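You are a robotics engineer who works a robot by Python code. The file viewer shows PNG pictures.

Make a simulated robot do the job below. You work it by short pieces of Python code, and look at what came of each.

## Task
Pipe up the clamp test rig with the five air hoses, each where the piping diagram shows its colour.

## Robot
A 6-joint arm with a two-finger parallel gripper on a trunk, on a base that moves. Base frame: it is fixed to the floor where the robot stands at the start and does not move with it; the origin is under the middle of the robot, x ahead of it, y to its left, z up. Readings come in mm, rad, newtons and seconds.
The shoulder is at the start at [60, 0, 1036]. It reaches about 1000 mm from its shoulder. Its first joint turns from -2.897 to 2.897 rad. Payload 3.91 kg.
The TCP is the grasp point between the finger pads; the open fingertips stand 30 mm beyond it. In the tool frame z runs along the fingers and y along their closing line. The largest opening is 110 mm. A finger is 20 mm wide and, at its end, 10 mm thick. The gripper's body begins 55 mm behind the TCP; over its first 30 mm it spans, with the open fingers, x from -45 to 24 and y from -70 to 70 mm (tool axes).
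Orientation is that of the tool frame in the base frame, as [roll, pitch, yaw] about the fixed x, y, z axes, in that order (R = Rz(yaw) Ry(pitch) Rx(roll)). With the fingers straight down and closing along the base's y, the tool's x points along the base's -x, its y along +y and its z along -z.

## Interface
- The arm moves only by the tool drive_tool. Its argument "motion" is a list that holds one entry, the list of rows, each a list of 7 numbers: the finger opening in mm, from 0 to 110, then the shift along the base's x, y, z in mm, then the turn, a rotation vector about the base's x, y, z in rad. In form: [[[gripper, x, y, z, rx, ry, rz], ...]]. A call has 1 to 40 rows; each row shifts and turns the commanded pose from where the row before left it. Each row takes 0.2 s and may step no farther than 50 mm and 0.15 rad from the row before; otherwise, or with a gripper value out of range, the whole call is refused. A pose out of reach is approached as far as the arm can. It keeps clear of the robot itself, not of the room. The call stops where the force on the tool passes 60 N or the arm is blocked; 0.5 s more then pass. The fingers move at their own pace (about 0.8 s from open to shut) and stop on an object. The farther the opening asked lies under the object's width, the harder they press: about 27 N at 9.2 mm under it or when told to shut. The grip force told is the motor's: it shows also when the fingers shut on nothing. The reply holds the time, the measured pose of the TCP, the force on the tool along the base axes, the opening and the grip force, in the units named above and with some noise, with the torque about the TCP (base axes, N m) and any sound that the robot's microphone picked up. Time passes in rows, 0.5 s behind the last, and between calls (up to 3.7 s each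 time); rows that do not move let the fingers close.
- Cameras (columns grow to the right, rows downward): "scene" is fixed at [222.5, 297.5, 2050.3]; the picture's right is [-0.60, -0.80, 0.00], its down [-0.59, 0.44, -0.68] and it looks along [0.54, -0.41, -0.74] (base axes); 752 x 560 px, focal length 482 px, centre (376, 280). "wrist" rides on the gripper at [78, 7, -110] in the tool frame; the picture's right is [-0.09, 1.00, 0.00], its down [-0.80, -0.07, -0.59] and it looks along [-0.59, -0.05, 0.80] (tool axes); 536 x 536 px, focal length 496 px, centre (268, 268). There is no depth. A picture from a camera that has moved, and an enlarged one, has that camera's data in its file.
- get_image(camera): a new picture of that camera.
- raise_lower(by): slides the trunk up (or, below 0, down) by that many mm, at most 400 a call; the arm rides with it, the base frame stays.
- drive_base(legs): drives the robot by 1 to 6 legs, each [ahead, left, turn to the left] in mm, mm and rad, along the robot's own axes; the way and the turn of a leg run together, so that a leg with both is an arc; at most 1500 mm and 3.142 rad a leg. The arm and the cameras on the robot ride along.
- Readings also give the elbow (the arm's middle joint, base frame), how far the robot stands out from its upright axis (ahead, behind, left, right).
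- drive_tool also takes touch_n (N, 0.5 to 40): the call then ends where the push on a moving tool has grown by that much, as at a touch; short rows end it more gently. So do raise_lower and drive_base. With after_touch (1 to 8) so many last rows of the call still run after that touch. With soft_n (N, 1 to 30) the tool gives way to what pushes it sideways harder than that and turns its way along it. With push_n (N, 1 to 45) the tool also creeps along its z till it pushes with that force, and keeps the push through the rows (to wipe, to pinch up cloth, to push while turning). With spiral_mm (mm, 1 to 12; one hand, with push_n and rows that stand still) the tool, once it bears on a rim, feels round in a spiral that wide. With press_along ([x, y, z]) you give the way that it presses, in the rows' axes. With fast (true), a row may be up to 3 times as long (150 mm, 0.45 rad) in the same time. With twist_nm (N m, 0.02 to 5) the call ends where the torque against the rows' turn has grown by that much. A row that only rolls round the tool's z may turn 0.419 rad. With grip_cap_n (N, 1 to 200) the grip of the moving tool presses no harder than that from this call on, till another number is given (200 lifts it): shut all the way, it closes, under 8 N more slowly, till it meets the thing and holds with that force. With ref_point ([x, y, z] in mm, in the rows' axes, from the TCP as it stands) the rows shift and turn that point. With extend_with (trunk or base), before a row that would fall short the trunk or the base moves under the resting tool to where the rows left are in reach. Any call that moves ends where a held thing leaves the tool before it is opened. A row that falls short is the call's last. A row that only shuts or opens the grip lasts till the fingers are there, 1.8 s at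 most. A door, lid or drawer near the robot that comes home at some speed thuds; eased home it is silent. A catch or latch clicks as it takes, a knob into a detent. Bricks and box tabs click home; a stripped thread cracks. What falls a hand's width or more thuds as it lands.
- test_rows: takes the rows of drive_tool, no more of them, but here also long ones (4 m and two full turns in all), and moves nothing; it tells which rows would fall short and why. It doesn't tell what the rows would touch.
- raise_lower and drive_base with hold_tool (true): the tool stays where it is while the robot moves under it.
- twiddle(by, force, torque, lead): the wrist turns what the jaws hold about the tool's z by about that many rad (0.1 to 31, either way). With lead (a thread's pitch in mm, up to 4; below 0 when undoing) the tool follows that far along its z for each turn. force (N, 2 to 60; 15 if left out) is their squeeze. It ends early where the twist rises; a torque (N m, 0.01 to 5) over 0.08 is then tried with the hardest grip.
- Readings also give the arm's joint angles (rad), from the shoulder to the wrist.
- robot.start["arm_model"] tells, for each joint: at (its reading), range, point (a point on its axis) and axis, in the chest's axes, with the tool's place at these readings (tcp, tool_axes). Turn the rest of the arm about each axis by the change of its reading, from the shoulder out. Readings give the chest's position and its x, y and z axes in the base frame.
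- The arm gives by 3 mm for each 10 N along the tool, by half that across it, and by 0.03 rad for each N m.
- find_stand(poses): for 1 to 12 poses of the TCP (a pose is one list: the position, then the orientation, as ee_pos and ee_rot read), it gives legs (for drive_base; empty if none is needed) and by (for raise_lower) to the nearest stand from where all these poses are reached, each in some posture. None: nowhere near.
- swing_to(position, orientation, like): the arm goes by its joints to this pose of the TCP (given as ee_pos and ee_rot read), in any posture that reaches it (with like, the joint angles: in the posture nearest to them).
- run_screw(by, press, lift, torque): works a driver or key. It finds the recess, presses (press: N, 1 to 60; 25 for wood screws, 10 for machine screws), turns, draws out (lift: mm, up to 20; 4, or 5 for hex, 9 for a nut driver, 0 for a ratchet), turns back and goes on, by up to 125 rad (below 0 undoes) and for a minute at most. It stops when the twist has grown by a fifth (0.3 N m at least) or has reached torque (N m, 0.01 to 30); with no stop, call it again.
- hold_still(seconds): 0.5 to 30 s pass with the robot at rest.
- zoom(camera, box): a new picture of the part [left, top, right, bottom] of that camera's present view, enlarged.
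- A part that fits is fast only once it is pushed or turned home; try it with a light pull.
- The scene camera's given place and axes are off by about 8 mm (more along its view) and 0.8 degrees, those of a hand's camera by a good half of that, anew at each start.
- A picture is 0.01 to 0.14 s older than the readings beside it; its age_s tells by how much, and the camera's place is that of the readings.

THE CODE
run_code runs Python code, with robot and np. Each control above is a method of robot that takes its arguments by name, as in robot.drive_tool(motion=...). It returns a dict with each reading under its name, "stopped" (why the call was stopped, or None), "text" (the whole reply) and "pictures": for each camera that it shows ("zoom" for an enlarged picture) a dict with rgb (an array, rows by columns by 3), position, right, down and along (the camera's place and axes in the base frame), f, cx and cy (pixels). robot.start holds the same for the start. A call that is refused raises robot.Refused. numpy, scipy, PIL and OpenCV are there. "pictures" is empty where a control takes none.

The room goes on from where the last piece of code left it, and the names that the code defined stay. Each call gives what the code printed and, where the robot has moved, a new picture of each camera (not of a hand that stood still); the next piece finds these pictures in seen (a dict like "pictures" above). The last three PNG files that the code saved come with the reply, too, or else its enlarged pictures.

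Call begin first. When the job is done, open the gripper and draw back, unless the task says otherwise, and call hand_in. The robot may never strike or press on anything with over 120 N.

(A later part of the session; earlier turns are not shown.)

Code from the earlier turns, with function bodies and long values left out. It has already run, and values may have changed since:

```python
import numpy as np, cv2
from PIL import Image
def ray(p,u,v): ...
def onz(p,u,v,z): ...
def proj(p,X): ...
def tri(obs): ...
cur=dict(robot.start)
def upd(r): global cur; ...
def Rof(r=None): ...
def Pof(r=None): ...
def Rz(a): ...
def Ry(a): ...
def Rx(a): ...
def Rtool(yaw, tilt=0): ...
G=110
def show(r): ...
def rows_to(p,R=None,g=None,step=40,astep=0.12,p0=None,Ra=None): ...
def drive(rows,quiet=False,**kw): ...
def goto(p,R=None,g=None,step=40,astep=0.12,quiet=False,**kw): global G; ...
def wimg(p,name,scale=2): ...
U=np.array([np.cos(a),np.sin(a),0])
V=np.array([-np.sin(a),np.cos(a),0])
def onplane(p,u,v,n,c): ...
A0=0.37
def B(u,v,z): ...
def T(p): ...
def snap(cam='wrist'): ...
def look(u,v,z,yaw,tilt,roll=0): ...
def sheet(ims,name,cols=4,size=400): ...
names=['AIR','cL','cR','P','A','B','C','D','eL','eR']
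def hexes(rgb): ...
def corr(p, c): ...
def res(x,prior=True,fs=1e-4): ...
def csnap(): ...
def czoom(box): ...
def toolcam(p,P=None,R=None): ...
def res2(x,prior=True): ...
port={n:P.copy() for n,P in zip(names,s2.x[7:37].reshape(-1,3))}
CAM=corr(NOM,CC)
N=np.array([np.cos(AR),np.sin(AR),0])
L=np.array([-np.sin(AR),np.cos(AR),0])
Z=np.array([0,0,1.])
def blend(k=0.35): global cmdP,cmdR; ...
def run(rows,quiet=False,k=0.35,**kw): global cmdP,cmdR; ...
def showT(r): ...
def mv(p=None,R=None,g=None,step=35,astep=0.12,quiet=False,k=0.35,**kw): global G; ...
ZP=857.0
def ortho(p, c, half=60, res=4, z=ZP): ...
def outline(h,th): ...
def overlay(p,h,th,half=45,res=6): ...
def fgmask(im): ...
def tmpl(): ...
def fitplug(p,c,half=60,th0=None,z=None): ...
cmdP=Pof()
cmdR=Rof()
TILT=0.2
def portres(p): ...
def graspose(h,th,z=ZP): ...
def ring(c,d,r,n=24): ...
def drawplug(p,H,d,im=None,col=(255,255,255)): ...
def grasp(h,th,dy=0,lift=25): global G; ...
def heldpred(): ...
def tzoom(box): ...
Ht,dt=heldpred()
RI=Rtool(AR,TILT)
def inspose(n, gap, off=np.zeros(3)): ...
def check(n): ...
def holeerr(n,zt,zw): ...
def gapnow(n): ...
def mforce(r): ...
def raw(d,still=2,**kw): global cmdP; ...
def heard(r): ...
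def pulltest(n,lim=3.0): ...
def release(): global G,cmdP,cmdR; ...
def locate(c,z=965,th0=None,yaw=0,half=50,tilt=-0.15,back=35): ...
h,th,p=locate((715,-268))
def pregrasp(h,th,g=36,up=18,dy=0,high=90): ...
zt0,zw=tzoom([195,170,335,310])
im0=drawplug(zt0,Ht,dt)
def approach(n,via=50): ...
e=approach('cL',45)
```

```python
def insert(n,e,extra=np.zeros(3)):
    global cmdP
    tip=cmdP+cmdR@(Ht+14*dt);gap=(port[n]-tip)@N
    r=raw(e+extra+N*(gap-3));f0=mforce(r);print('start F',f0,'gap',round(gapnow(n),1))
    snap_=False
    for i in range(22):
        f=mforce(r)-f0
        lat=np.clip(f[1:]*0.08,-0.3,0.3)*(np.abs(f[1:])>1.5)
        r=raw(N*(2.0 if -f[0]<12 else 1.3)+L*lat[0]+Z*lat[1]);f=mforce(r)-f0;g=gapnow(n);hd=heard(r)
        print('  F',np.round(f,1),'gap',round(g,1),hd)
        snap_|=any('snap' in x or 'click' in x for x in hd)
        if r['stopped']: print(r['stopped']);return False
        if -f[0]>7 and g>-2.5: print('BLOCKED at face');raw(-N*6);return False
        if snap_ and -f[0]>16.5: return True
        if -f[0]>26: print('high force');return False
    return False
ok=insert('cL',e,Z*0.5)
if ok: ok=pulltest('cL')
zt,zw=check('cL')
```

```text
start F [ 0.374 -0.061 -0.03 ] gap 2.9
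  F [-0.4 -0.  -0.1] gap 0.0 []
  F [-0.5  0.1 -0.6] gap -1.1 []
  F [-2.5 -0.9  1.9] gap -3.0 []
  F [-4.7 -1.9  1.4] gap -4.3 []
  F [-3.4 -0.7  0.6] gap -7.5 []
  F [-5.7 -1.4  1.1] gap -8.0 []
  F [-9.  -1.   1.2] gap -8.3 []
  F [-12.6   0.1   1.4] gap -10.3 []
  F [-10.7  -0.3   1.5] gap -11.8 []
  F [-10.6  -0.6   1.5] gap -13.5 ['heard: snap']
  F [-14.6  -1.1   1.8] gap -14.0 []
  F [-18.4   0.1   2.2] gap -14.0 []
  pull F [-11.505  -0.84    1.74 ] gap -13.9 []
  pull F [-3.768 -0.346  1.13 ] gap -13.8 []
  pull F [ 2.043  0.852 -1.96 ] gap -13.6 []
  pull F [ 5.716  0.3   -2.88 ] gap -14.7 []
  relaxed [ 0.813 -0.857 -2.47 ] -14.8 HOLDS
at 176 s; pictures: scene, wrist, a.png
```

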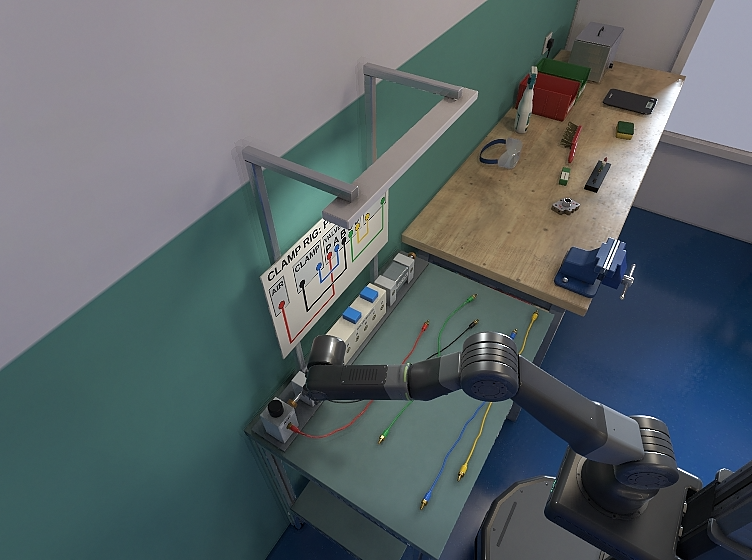

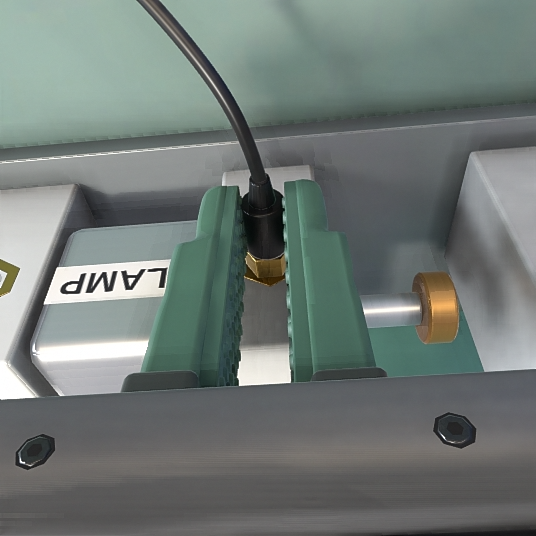

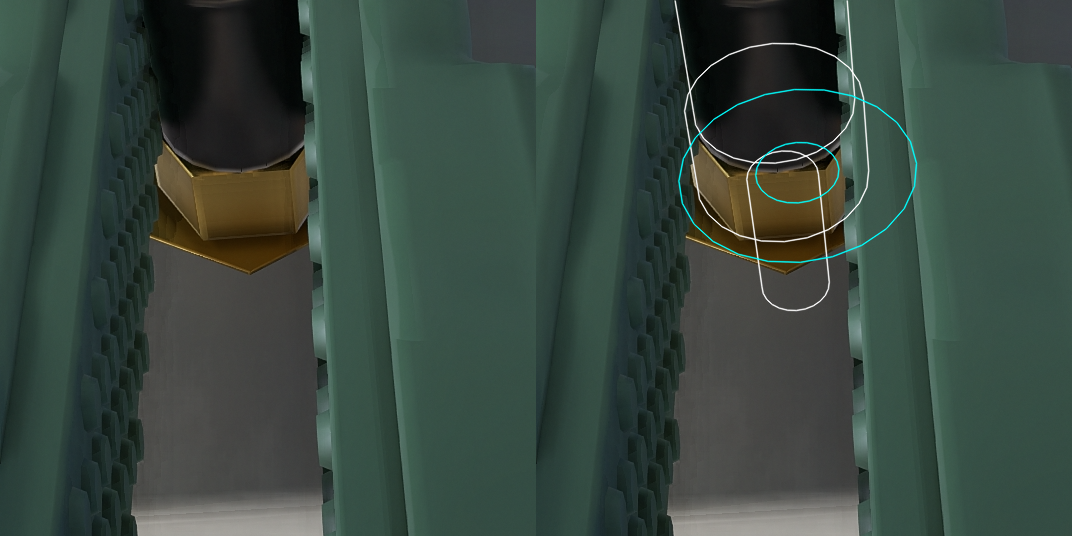

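```python
release()
def park():
    mv(B(480,-760,1130),Rtool(A0,0.1),g=110,quiet=True)
def overview(name='a.png'):
    z=robot.zoom(camera='scene',box=[250,240,570,540])['pictures']['zoom']
    return z
mv(B(640,-300,1020),None,quiet=True)
park()
so=overview()
```

```text
t 180.5 uvz [ 722.147 -253.923  993.3  ] F [ 0.948 -0.046  0.   ] Tq [-0.019  0.007 -0.01 ] open 25.6 gf 0.2 stop None []
at 186 s; pictures: scene, wrist, 276_zoom.png
```

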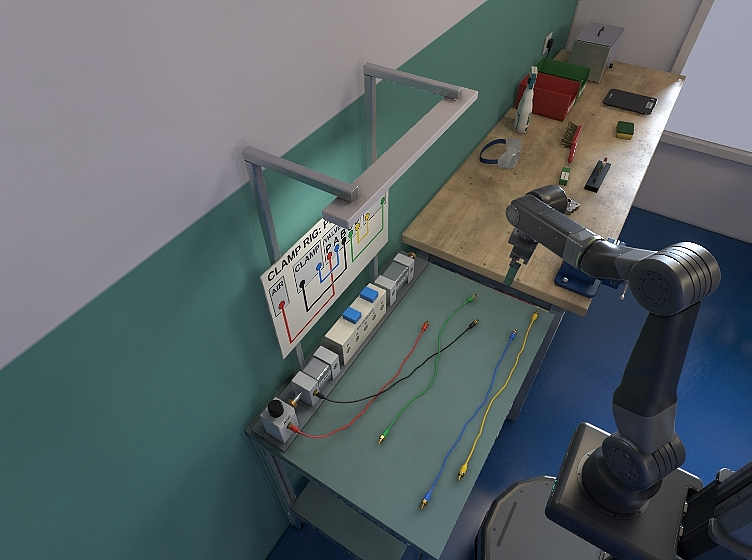

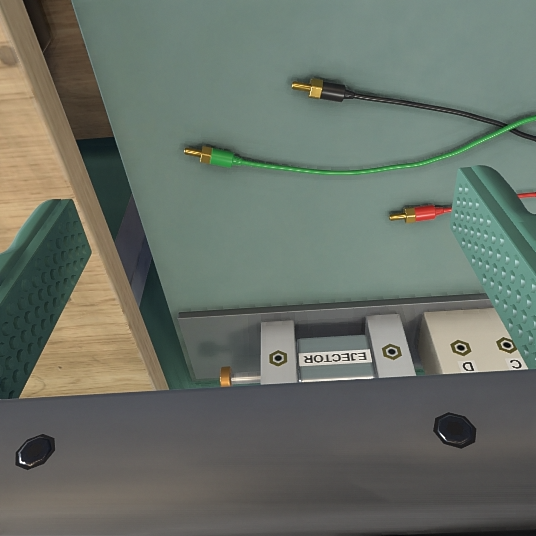

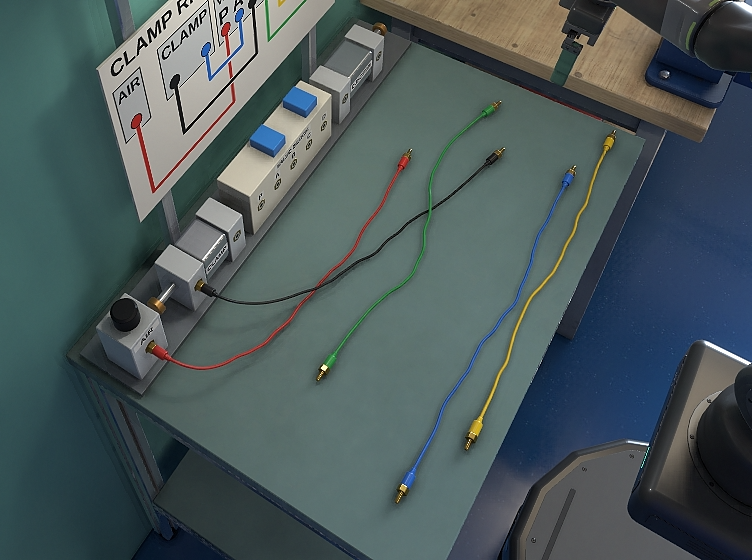

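```python
p=csnap()
for nm,q in [('red',(405,215)),('black',(310,88)),('green',(200,154))]: print(nm,T(onz(p,*q,ZP)))
c=T(onz(p,405,215,ZP))[:2]
h,th,p=locate(c)
Image.fromarray(overlay(p,h,th)).save('b.png')
mv(B(h[0]-10,h[1]+15,985),None,g=36,quiet=True)
z=pregrasp(h,th,g=36)
```

```text
red [ 670.811 -647.255  857.   ]
black [ 546.649 -730.24   857.   ]
green [ 593.956 -821.62   857.   ]
plug [ 674.472 -647.196] th -1.494 score 0.871 px [278.792  95.099]
t 193.3 uvz [ 672.434 -625.17   900.8  ] F [ 0.186 -0.072  0.   ] Tq [-0.002  0.022 -0.03 ] open 35.9 gf 0.0 stop None []
at 193 s; pictures: scene, wrist, b.png, a.png
```

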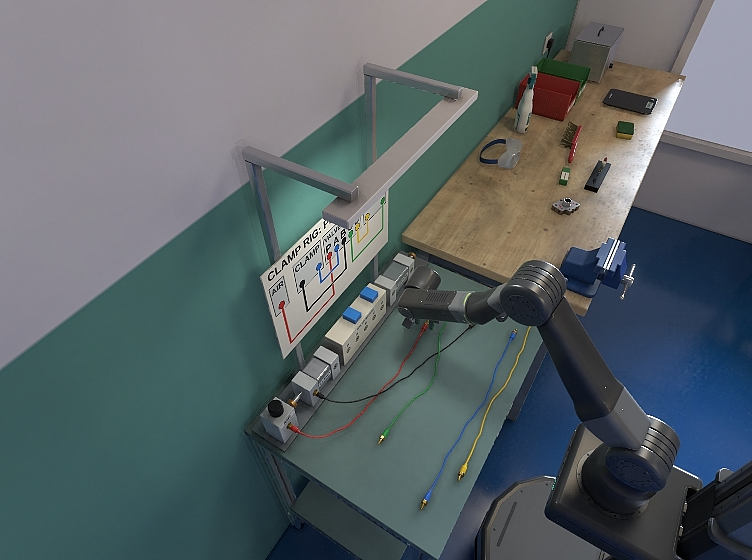

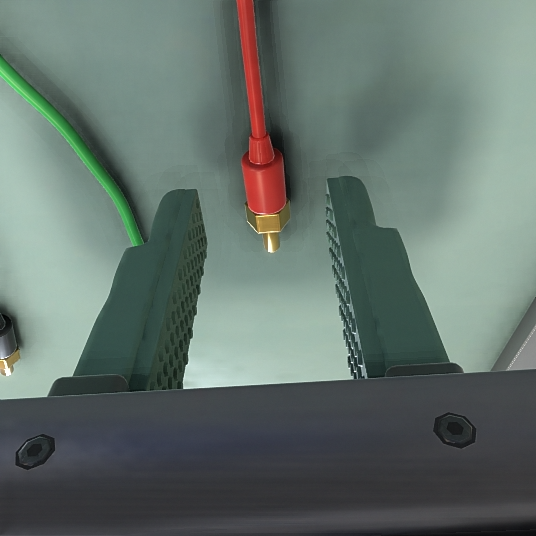

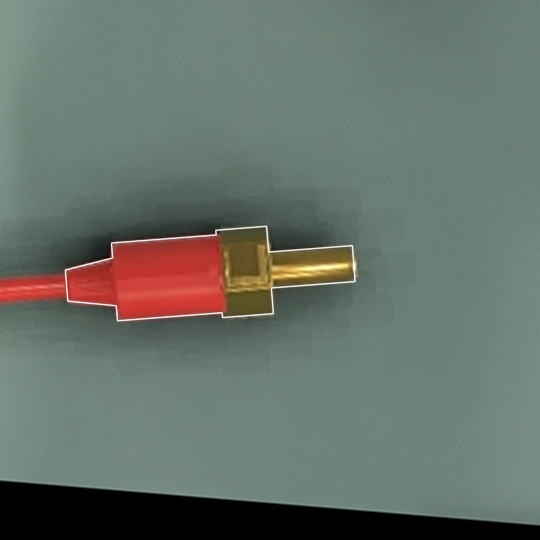

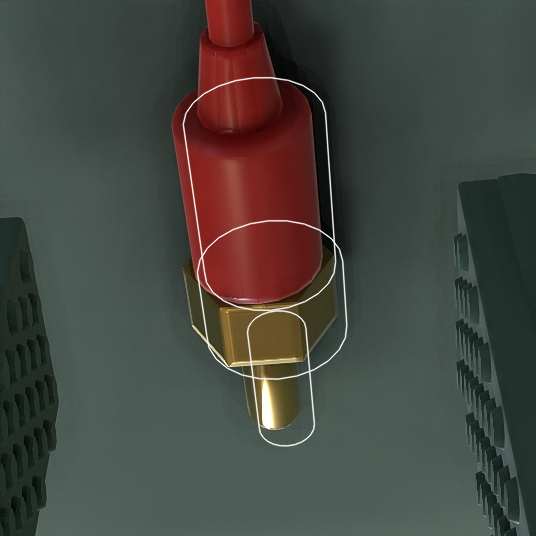

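```python
def shift(h,th,da): return np.array(h)+da*np.array([np.cos(th),np.sin(th)])
r=grasp(shift(h,th,-1.2),th,-0.7)
zt0,zw=tzoom([195,170,335,310]);Image.fromarray(drawplug(zt0,Ht,dt)).save('b.png')
mv(B(700,-570,935),Rtool(A0-0.5,TILT),step=15,astep=0.08)
mv(B(712,-480,937),RI,step=15,astep=0.08)
e=approach('P',45)
```

```text
t 195.7 uvz [ 672.235 -622.089  880.7  ] F [-0.129 -0.057  0.   ] Tq [-0.011 -0.028  0.03 ] open 35.9 gf 0.1 stop stopped in row 6: the force on the tool changed by as much as was asked; the commanded pose now lies on the row's line, as far along as the tool got []
touch z - planned -1.7817310238722257
t 197.5 uvz [ 671.672 -623.265  880.4  ] F [-0.373  0.145  0.4  ] Tq [ 0.02   0.024 -0.02 ] open 11.4 gf 27.2 stop None []
t 198.6 uvz [ 672.132 -622.907  908.1  ] F [-0.797 -0.12  -0.1  ] Tq [-0.008  0.035 -0.02 ] open 11.4 gf 27.1 stop None []
t 201.6 uvz [ 700.795 -568.918  936.8  ] F [-0.415  0.59  -0.3  ] Tq [0.022 0.002 0.02 ] open 11.4 gf 27.5 stop None []
t 203.5 uvz [ 712.89  -481.046  937.1  ] F [ 0.036  0.093 -0.1  ] Tq [ 0.006 -0.013 -0.01 ] open 11.4 gf 27.3 stop None []
t 206.4 uvz [ 753.462 -409.903  937.4  ] F [0.232 0.875 0.3  ] Tq [ 0.022  0.002 -0.01 ] open 11.4 gf 26.4 stop None []
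hole px [262.202 364.819] area 3364 gap 12.5 err L,Z -0.7 -0.65
at 206 s; pictures: scene, wrist, b.png, a.png
```

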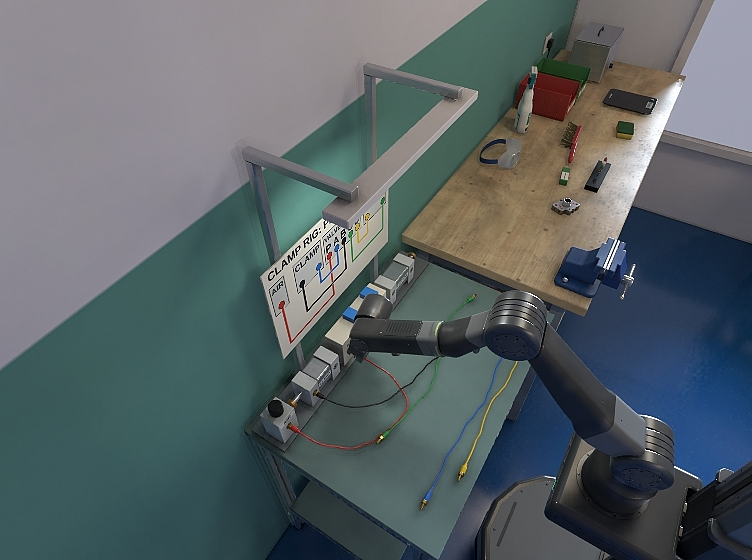

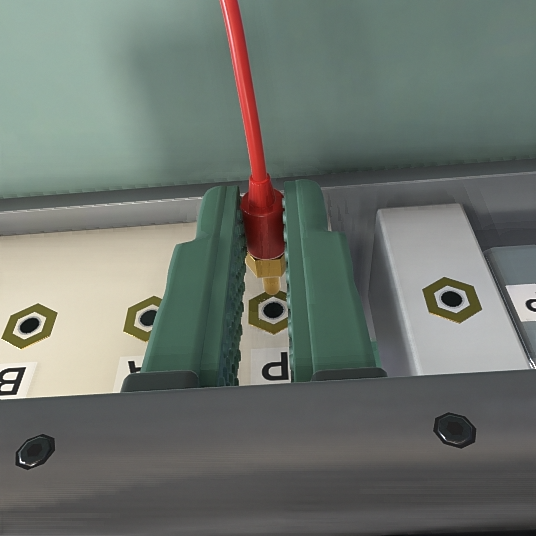

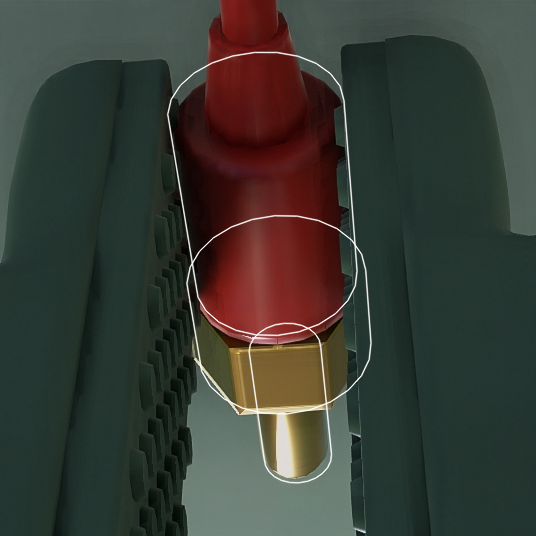

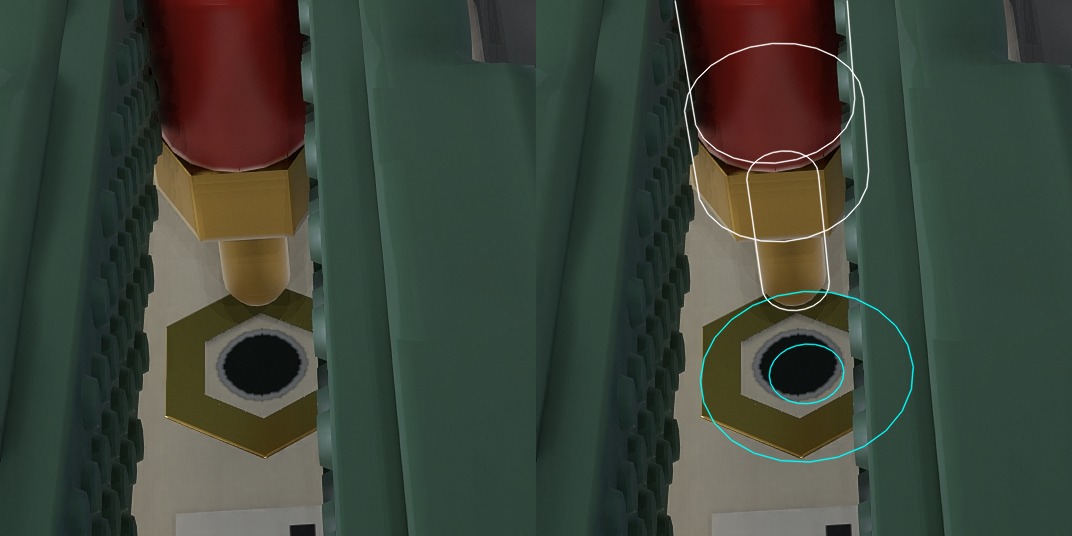

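```python
def finish(n,e,extra=None):
    ok=insert(n,e,Z*0.3+L*0.2 if extra is None else extra)
    if ok: ok=pulltest(n)
    zt,zw=check(n)
    if ok: release()
    return ok
ok=finish('P',e)
if ok:
    mv(B(640,-440,1020),None,quiet=True);park();so=overview();Image.fromarray(so['rgb']).save('b.png')
```

```text
start F [ 0.134  0.012 -0.71 ] gap 3.9
  F [-0.  -0.3  0.4] gap 2.0 []
  F [0.4 0.1 0.4] gap 0.3 []
  F [-1.9  0.9  2.9] gap -1.6 []
  F [-3.6  0.2  2.3] gap -3.7 []
  F [-3.8  1.2  2.3] gap -6.5 []
  F [-5.7  0.2  1.3] gap -6.9 []
  F [-10.3   0.5   2.5] gap -7.1 []
  F [-12.1   0.1   2. ] gap -9.2 []
  F [-10.1   0.7   2.6] gap -10.9 []
  F [-10.2   0.1   0.8] gap -12.5 ['heard: snap']
  F [-13.8   1.    3.4] gap -12.5 []
  F [-16.4   1.4   3.2] gap -12.6 []
  F [-19.9   1.5   1.6] gap -12.7 []
  pull F [-13.859   1.59    2.25 ] gap -12.6 []
  pull F [-6.854  0.276  1.7  ] gap -12.4 []
  pull F [-0.034  0.733  0.13 ] gap -12.2 []
  pull F [ 4.688 -0.21  -1.81 ] gap -12.1 []
  relaxed [ 0.793  0.322 -0.54 ] -12.1 HOLDS
t 225.1 uvz [ 721.837 -411.795  991.8  ] F [-0.16  -0.689 -0.9  ] Tq [0.004 0.009 0.   ] open 26.6 gf 0.1 stop None []
at 229 s; pictures: scene, wrist, a.png, b.png
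```

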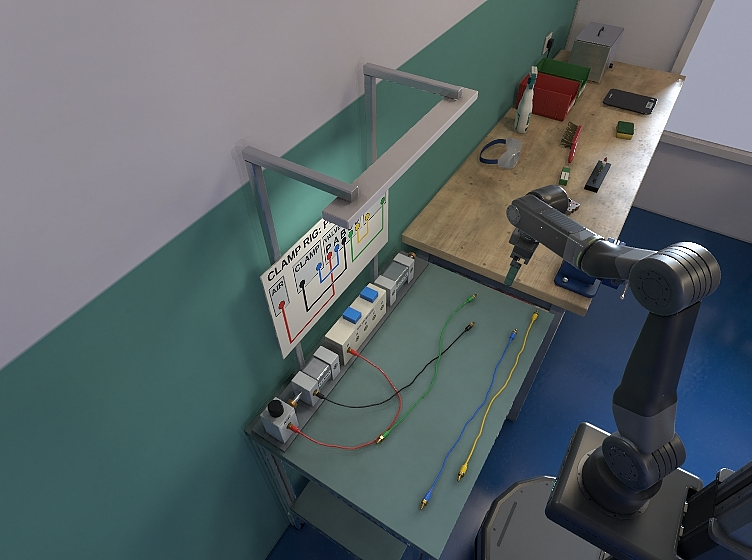

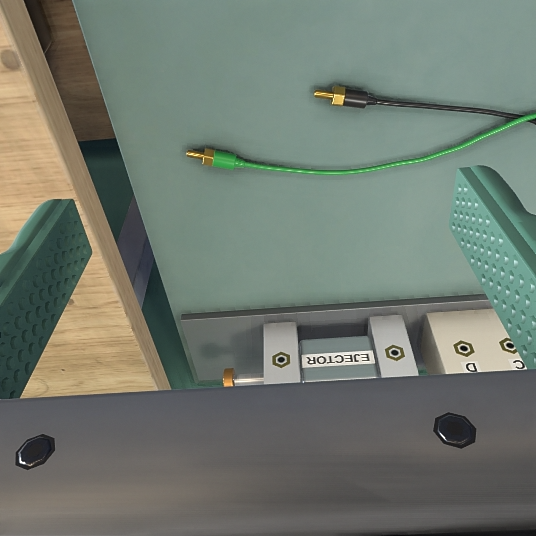

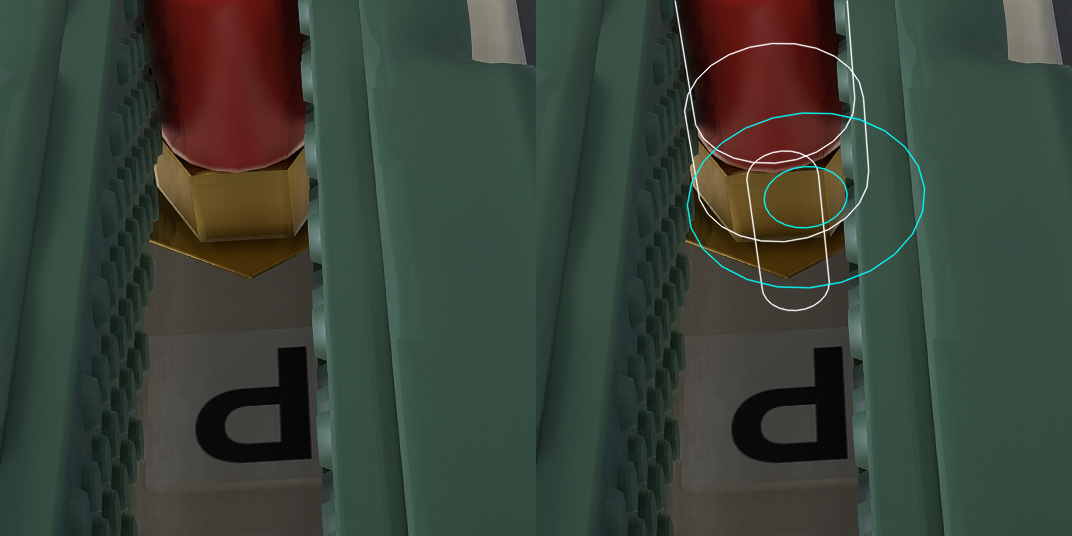

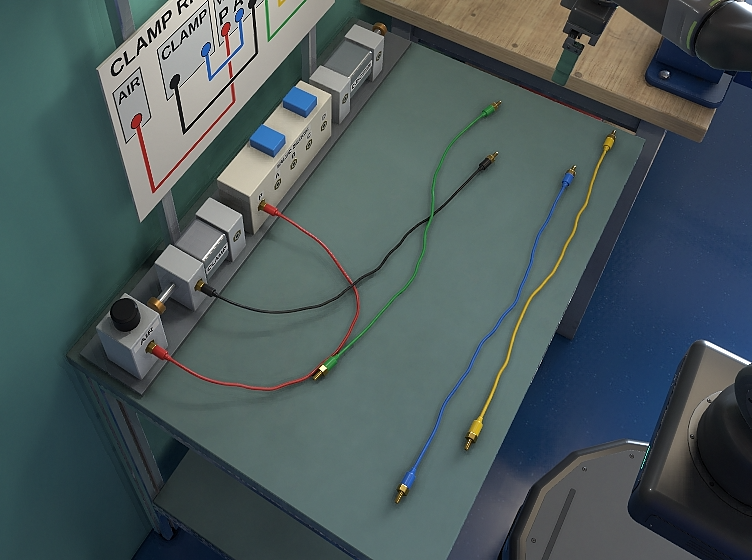

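```python
p=csnap();Sx=robot.get_image(camera='scene')['pictures']['scene']
o1,d1=ray(p,2,22);_,d2=ray(p,158,388);n1=np.cross(d1,d2)
for q in [(403,235),(590,298)]:
    o,d=ray(Sx,*q);X=o+d*((o1-o)@n1)/(d@n1);print('bench',T(X))
zb=T(X)[2]
for q in [(556,278),(588,296),(572,250),(625,250)]: print('vise',T(onz(Sx,*q,zb)),T(onz(Sx,*q,zb+120)))
h,th,p=locate((594,-821),z=1010,back=25)
```

```text
bench [ 878.141 -888.13   945.893]
bench [ 265.687 -858.574 1024.322]
vise [ 370.032 -883.37  1024.322] [ 363.598 -757.019 1144.322]
vise [ 272.441 -863.033 1024.322] [ 277.421 -739.061 1144.322]
vise [  364.723 -1023.788  1024.322] [ 358.91  -881.014 1144.322]
vise [  226.792 -1109.076  1024.322] [ 237.112 -956.326 1144.322]
plug [ 595.609 -821.189] th -1.881 score 0.905 px [280.975  66.739]
at 230 s; pictures: scene, wrist, a.png
```

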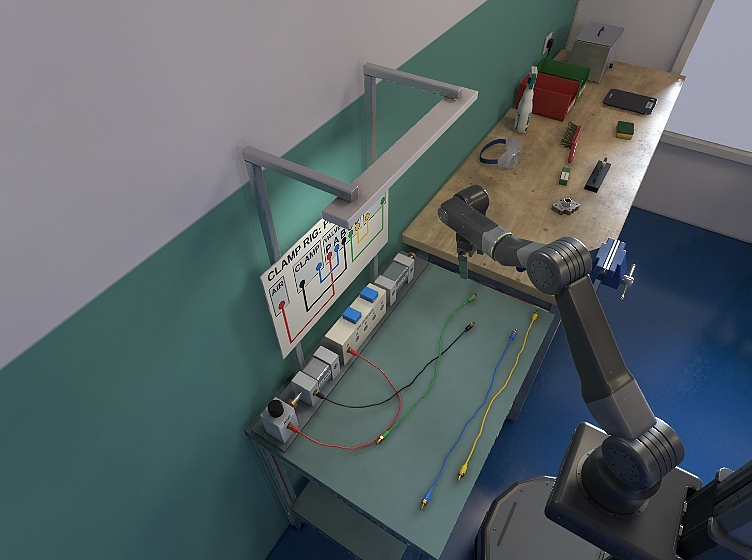

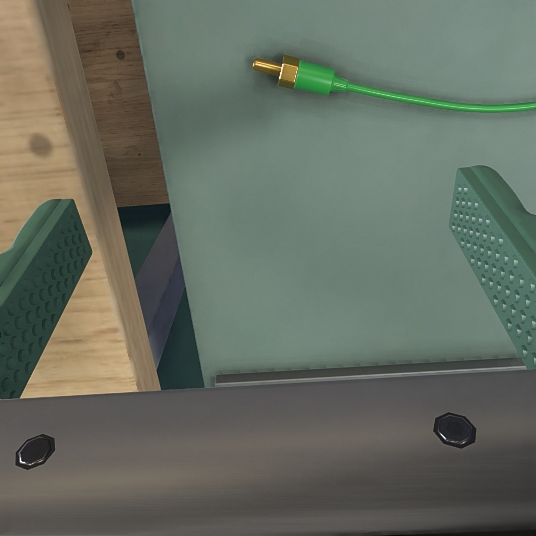

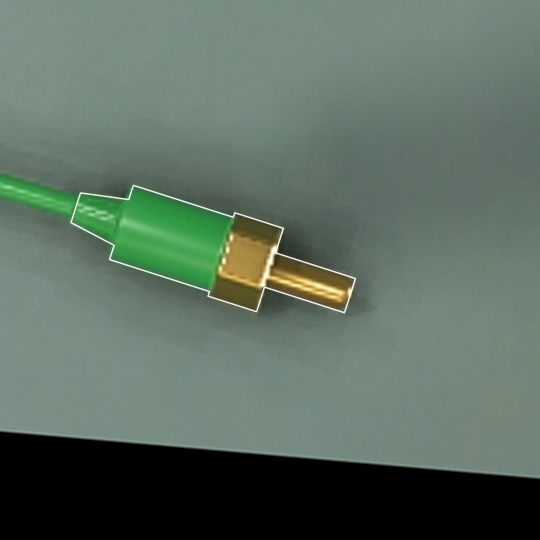

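```python
for q in [(36,0),(137,390)]:
    o,d=ray(p,*q);X=o+d*((o1-o)@n1)/(d@n1);print('bench',T(X))
for zz in (900,920,940,960): print(zz,T(onz(p,36,0,zz)),T(onz(p,137,390,zz)),T(onz(Sx,403,235,zz)),T(onz(Sx,590,298,zz)))
print(T(Pof()))
```

```text
bench [ 558.328 -908.334  917.104]
bench [ 798.177 -938.391  850.221]
900 [ 557.353 -915.642  900.   ] [ 756.302 -916.852  900.   ] [ 901.541 -933.218  900.   ] [ 259.709 -986.471  900.   ]
920 [ 558.493 -907.097  920.   ] [ 739.477 -908.198  920.   ] [ 891.343 -913.569  920.   ] [ 260.67  -965.896  920.   ]
940 [ 559.632 -898.553  940.   ] [ 722.653 -899.545  940.   ] [ 881.145 -893.919  940.   ] [ 261.632 -945.32   940.   ]
960 [ 560.772 -890.008  960.   ] [ 705.828 -890.891  960.   ] [ 870.948 -874.27   960.   ] [ 262.594 -924.745  960.   ]
[ 627.439 -828.563 1010.8  ]
at 230 s; pictures: none, as the robot has not moved
```

```python
mv(B(h[0]+5,h[1]+25,1010),None,g=36,quiet=True)
z=pregrasp(h,th,g=36,high=110)
print(cur['joint angles'])
```

```text
t 237.4 uvz [ 603.682 -798.004  900.8  ] F [ 0.767 -0.512  0.2  ] Tq [ 0.052 -0.031 -0.02 ] open 35.4 gf 0.0 stop None []
[0.405, 0.977, 0.0, 1.136, -0.232, 1.023, 1.599]
at 237 s; pictures: scene, wrist, a.png
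```

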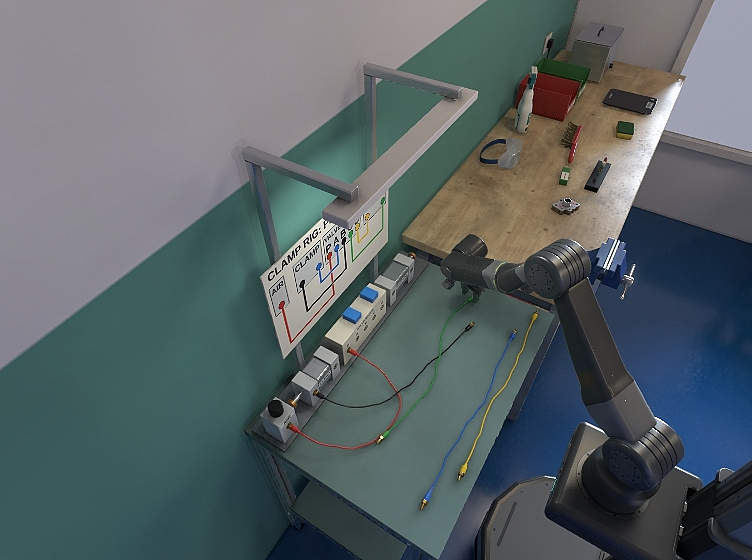

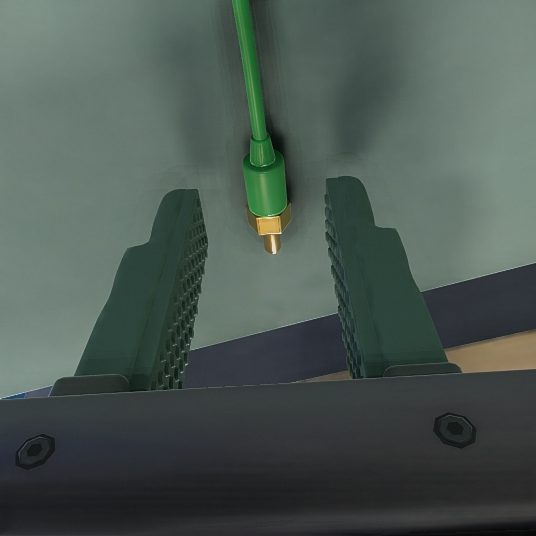

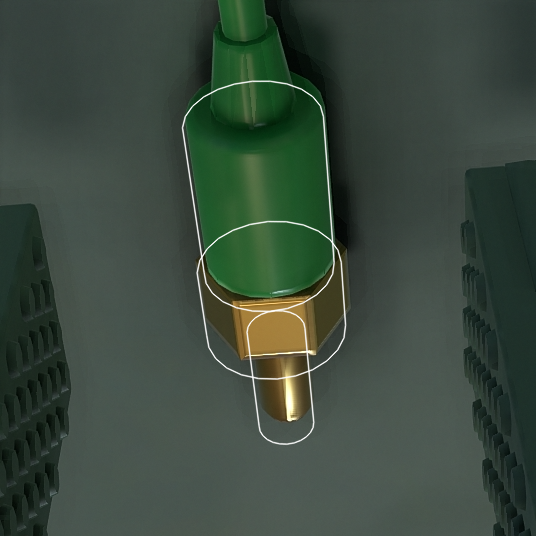

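```python
r=grasp(shift(h,th,-1.3),th,0)
zt0,zw=tzoom([195,170,335,310]);Image.fromarray(drawplug(zt0,Ht,dt)).save('b.png')
mv(B(630,-790,940),Rtool(A0-1.2,TILT),step=15,astep=0.1)
mv(B(700,-776,937),RI,step=15,astep=0.1)
e=approach('eR',45)
```

```text
t 240.0 uvz [ 601.741 -798.86   880.6  ] F [ 0.752 -0.828  0.7  ] Tq [ 0.006 -0.013  0.01 ] open 35.4 gf 0.1 stop stopped in row 6: the force on the tool changed by as much as was asked; the commanded pose now lies on the row's line, as far along as the tool got []
touch z - planned -1.8817310238722484
t 241.3 uvz [ 602.093 -798.782  882.8  ] F [-0.481 -0.135  0.1  ] Tq [ 0.008 -0.035  0.   ] open 11.5 gf 26.7 stop None []
t 242.4 uvz [ 601.5  -800.59  906.7 ] F [-1.14   0.657  0.6  ] Tq [-0.024  0.02   0.   ] open 11.5 gf 27.5 stop None []
t 244.2 uvz [ 629.966 -788.034  938.1  ] F [0.605 0.731 0.7  ] Tq [ 0.035  0.008 -0.05 ] open 11.5 gf 27.0 stop None []
t 247.2 uvz [ 702.57  -776.723  936.3  ] F [-0.788  0.735  0.   ] Tq [-0.005 -0.041  0.01 ] open 11.5 gf 27.4 stop None []
t 250.4 uvz [ 753.983 -774.14   935.4  ] F [-0.497 -0.451 -1.1  ] Tq [ 0.019 -0.007 -0.02 ] open 11.5 gf 27.3 stop None []
hole px [274.006 370.234] area 3437 gap 13.0 err L,Z 0.37 -0.3
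at 250 s; pictures: scene, wrist, b.png, a.png
```

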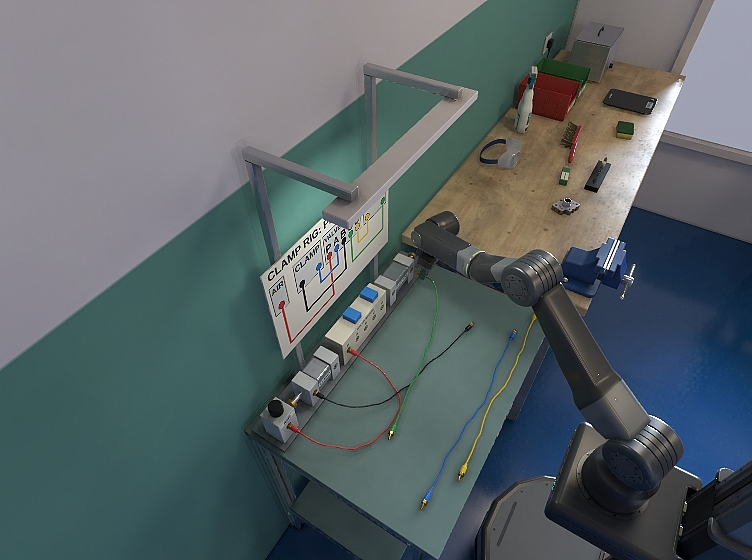

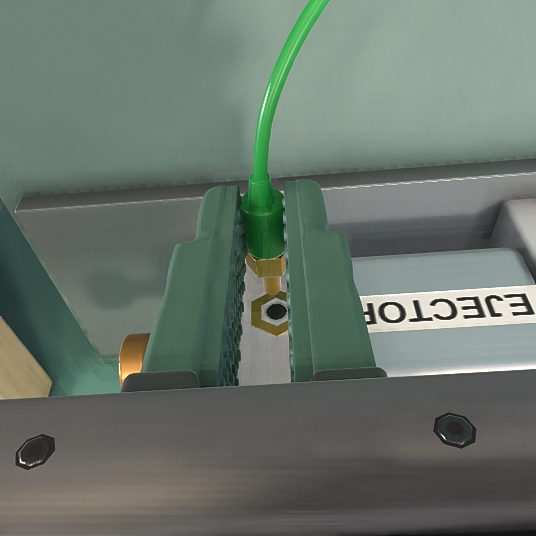

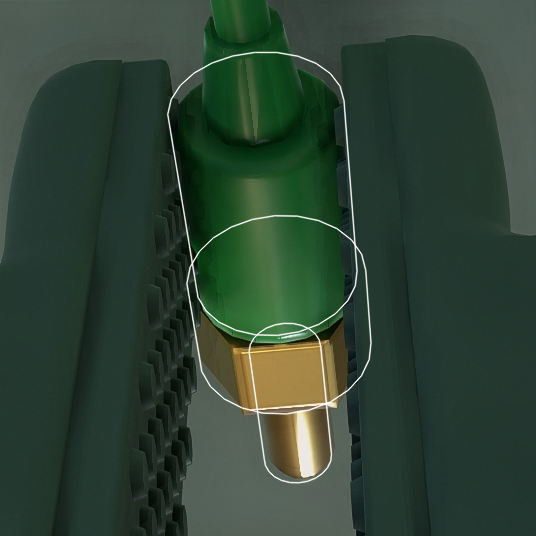

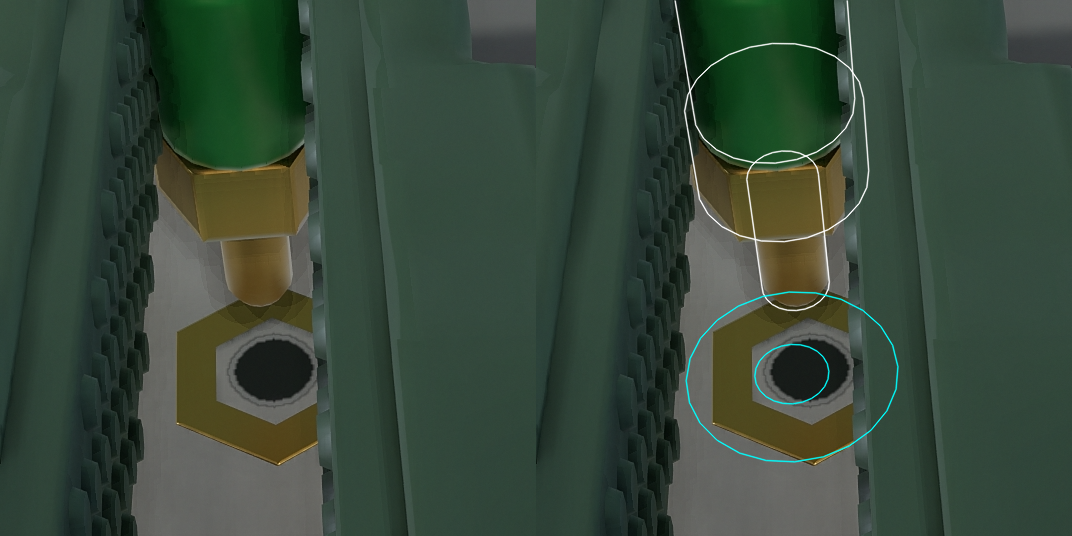

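```python
ok=finish('eR',e,Z*0.6+L*0.1)
if ok:
    mv(B(640,-740,1020),None,quiet=True)
    Image.open('a.png').save('c.png')
    h,th,p=locate((575,-290),z=985)
```

```text
start F [ 0.488 -0.235  0.27 ] gap 4.6
  F [-2.4  1.   0.8] gap 0.3 []
  F [-2.8 -0.7  2.3] gap 1.2 []
  F [-4.4  0.2  0.7] gap -0.7 []
  F [-4.1  0.4  2.5] gap -4.3 []
  F [-6.1  1.   1.4] gap -4.6 []
  F [-9.7  1.7  1.4] gap -4.5 []
  F [-12.4   0.9   3.7] gap -6.8 []
  F [-13.2   1.1   2. ] gap -7.1 []
  F [-10.5   1.1   1. ] gap -10.6 ['heard: snap']
  F [-12.9   2.    1. ] gap -10.9 []
  F [-16.9   2.3   1.9] gap -11.0 []
  pull F [-10.775   0.496   1.42 ] gap -10.9 []
  pull F [-0.517 -1.806  1.01 ] gap -10.6 []
  pull F [ 0.691 -2.807 -0.38 ] gap -10.5 []
  pull F [ 2.982 -2.719 -1.14 ] gap -10.5 []
  pull F [ 5.318 -1.725 -1.37 ] gap -10.3 []
  relaxed [ 1.926 -2.508 -1.21 ] -10.4 NOT HOLDING
at 264 s; pictures: scene, wrist, a.png
```

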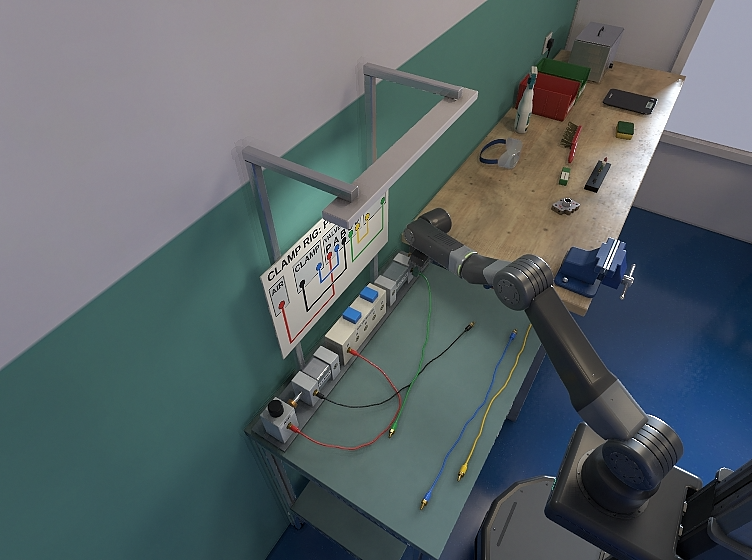

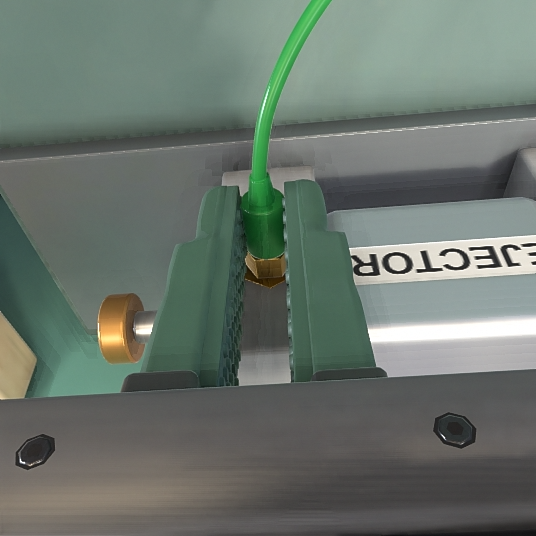

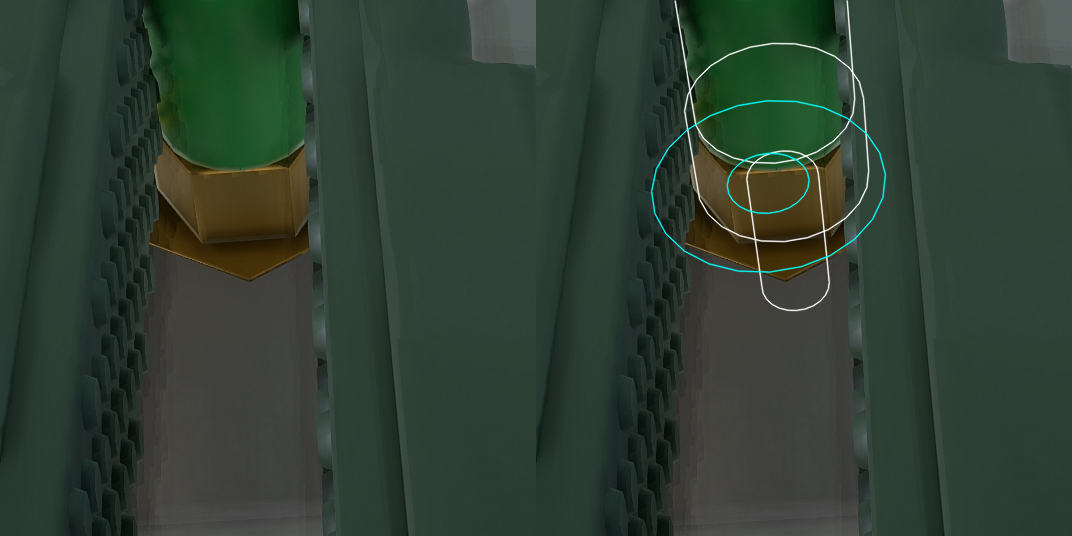

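```python
for i in range(8):
    r=raw(N*1.5);f=mforce(r);print(f,round(gapnow('eR'),1),heard(r))
    if f[0]<-20: break
zt,zw=check('eR')
for i in range(6):
    f=mforce(r)
    if f[0]>-2: break
    r=raw(N*max(-3,f[0]*0.25));print(mforce(r),round(gapnow('eR'),1))
```

```text
[-4.899 -0.653  0.79 ] -10.5 []
[-8.899  0.65   0.45 ] -10.6 []
[-12.217   1.557   1.49 ] -10.8 []
[-16.034   1.714   2.14 ] -10.1 []
[-18.576   0.414   1.4  ] -10.2 []
[-22.486   1.156   1.4  ] -10.3 []
[-14.863   1.222   1.39 ] -10.2
[-8.943  0.292  0.42 ] -10.0
[-1.538 -0.878  0.16 ] -9.7
at 270 s; pictures: scene, wrist, a.png
```

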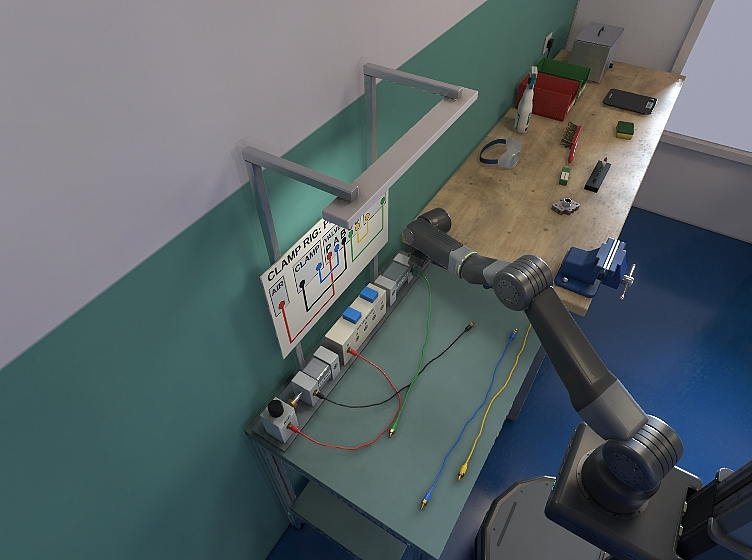

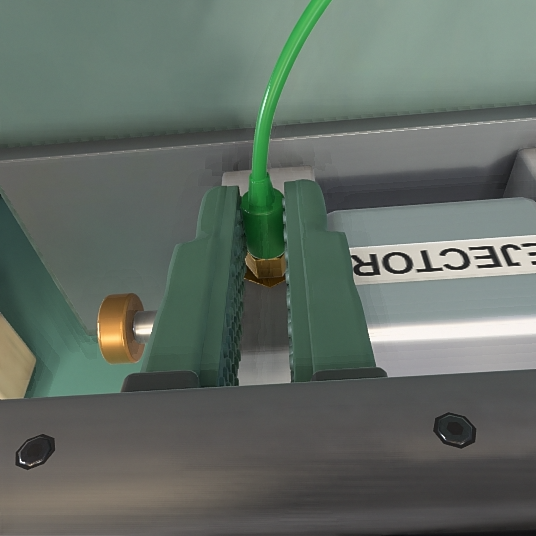

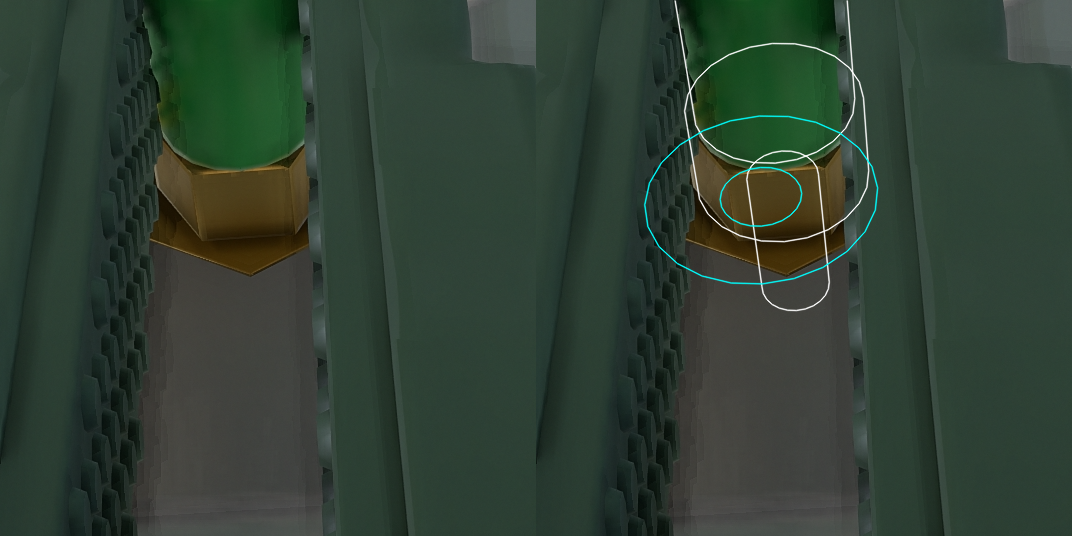

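```python
release()
AR=A0;N=U.copy();L=V.copy();RI=Rtool(AR,TILT)
for n in names:
    t=T(port[n]);port[n]=B(800.6,t[1],911.6)
ZP=856.3
mv(B(640,-740,1020),None,quiet=True)
h,th,p=locate((575,-290),z=985)
```

```text
t 274.3 uvz [ 721.202 -773.76   991.5  ] F [-0.358  0.461 -0.7  ] Tq [ 0.013  0.006 -0.02 ] open 25.6 gf 0.2 stop None []
plug [ 585.79  -285.861] th 1.707 score 0.793 px [280.941  95.979]
at 279 s; pictures: scene, wrist, a.png
```

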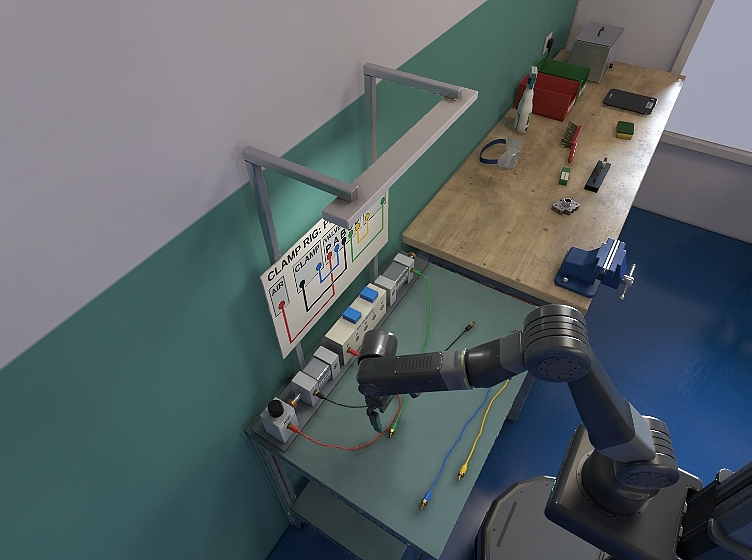

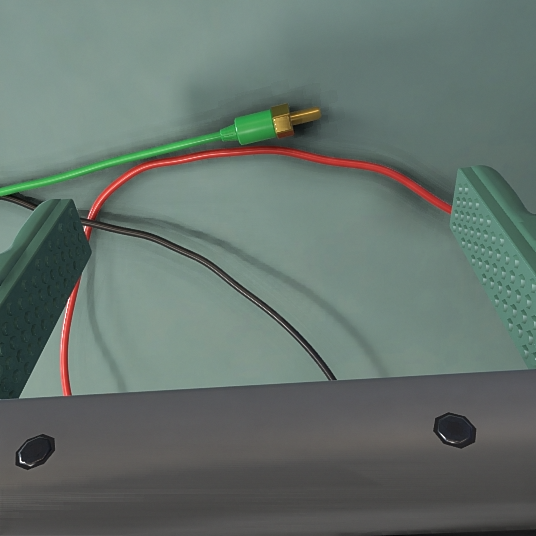

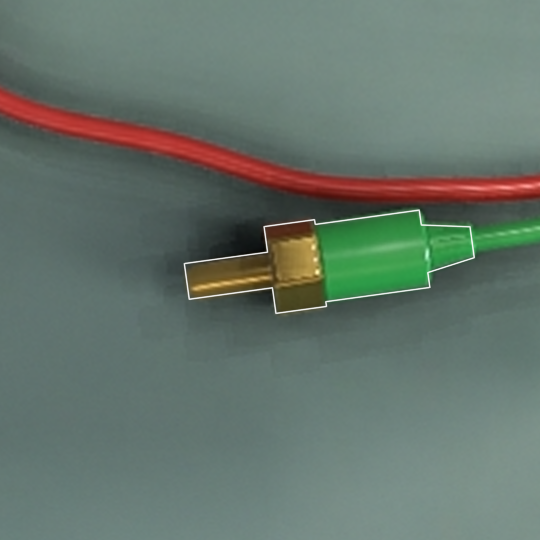

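```python
R=Rtool(A0+th,0);d=np.array([np.cos(A0+th),np.sin(A0+th),0])
P=B(h[0],h[1],885.6)-16*d-R[:,1]*0.8
mv(P+Z*90,R,g=21,quiet=True);mv(P+Z*15,R,step=20,quiet=True);mv(P+Z*15,R)
pp=csnap();Image.fromarray(pp['rgb']).save('b.png')
r=mv(P,R,step=3,touch_n=3)
G=0
r=run([[0,0,0,0,0,0,0]]*2,grip_cap_n=10)
r=mv(cmdP-U*35-V*8,None,step=6)
```

```text
t 284.1 uvz [ 588.4   -301.476  900.6  ] F [ 0.59   0.415 -0.2  ] Tq [-0.006  0.013  0.   ] open 20.7 gf 0.0 stop None []
t 285.6 uvz [ 588.613 -302.31   884.   ] F [-0.057  0.129  0.4  ] Tq [-0.024 -0.034 -0.01 ] open 20.7 gf 0.0 stop None []
t 287.1 uvz [ 588.111 -302.222  884.   ] F [-0.12   0.797 -0.3  ] Tq [ 0.026  0.011 -0.01 ] open 14.3 gf 8.0 stop None []
t 289.0 uvz [ 552.328 -309.581  884.3  ] F [0.036 0.093 0.8  ] Tq [-0.024  0.02   0.01 ] open 14.3 gf 8.3 stop None []
at 289 s; pictures: scene, wrist, b.png
```

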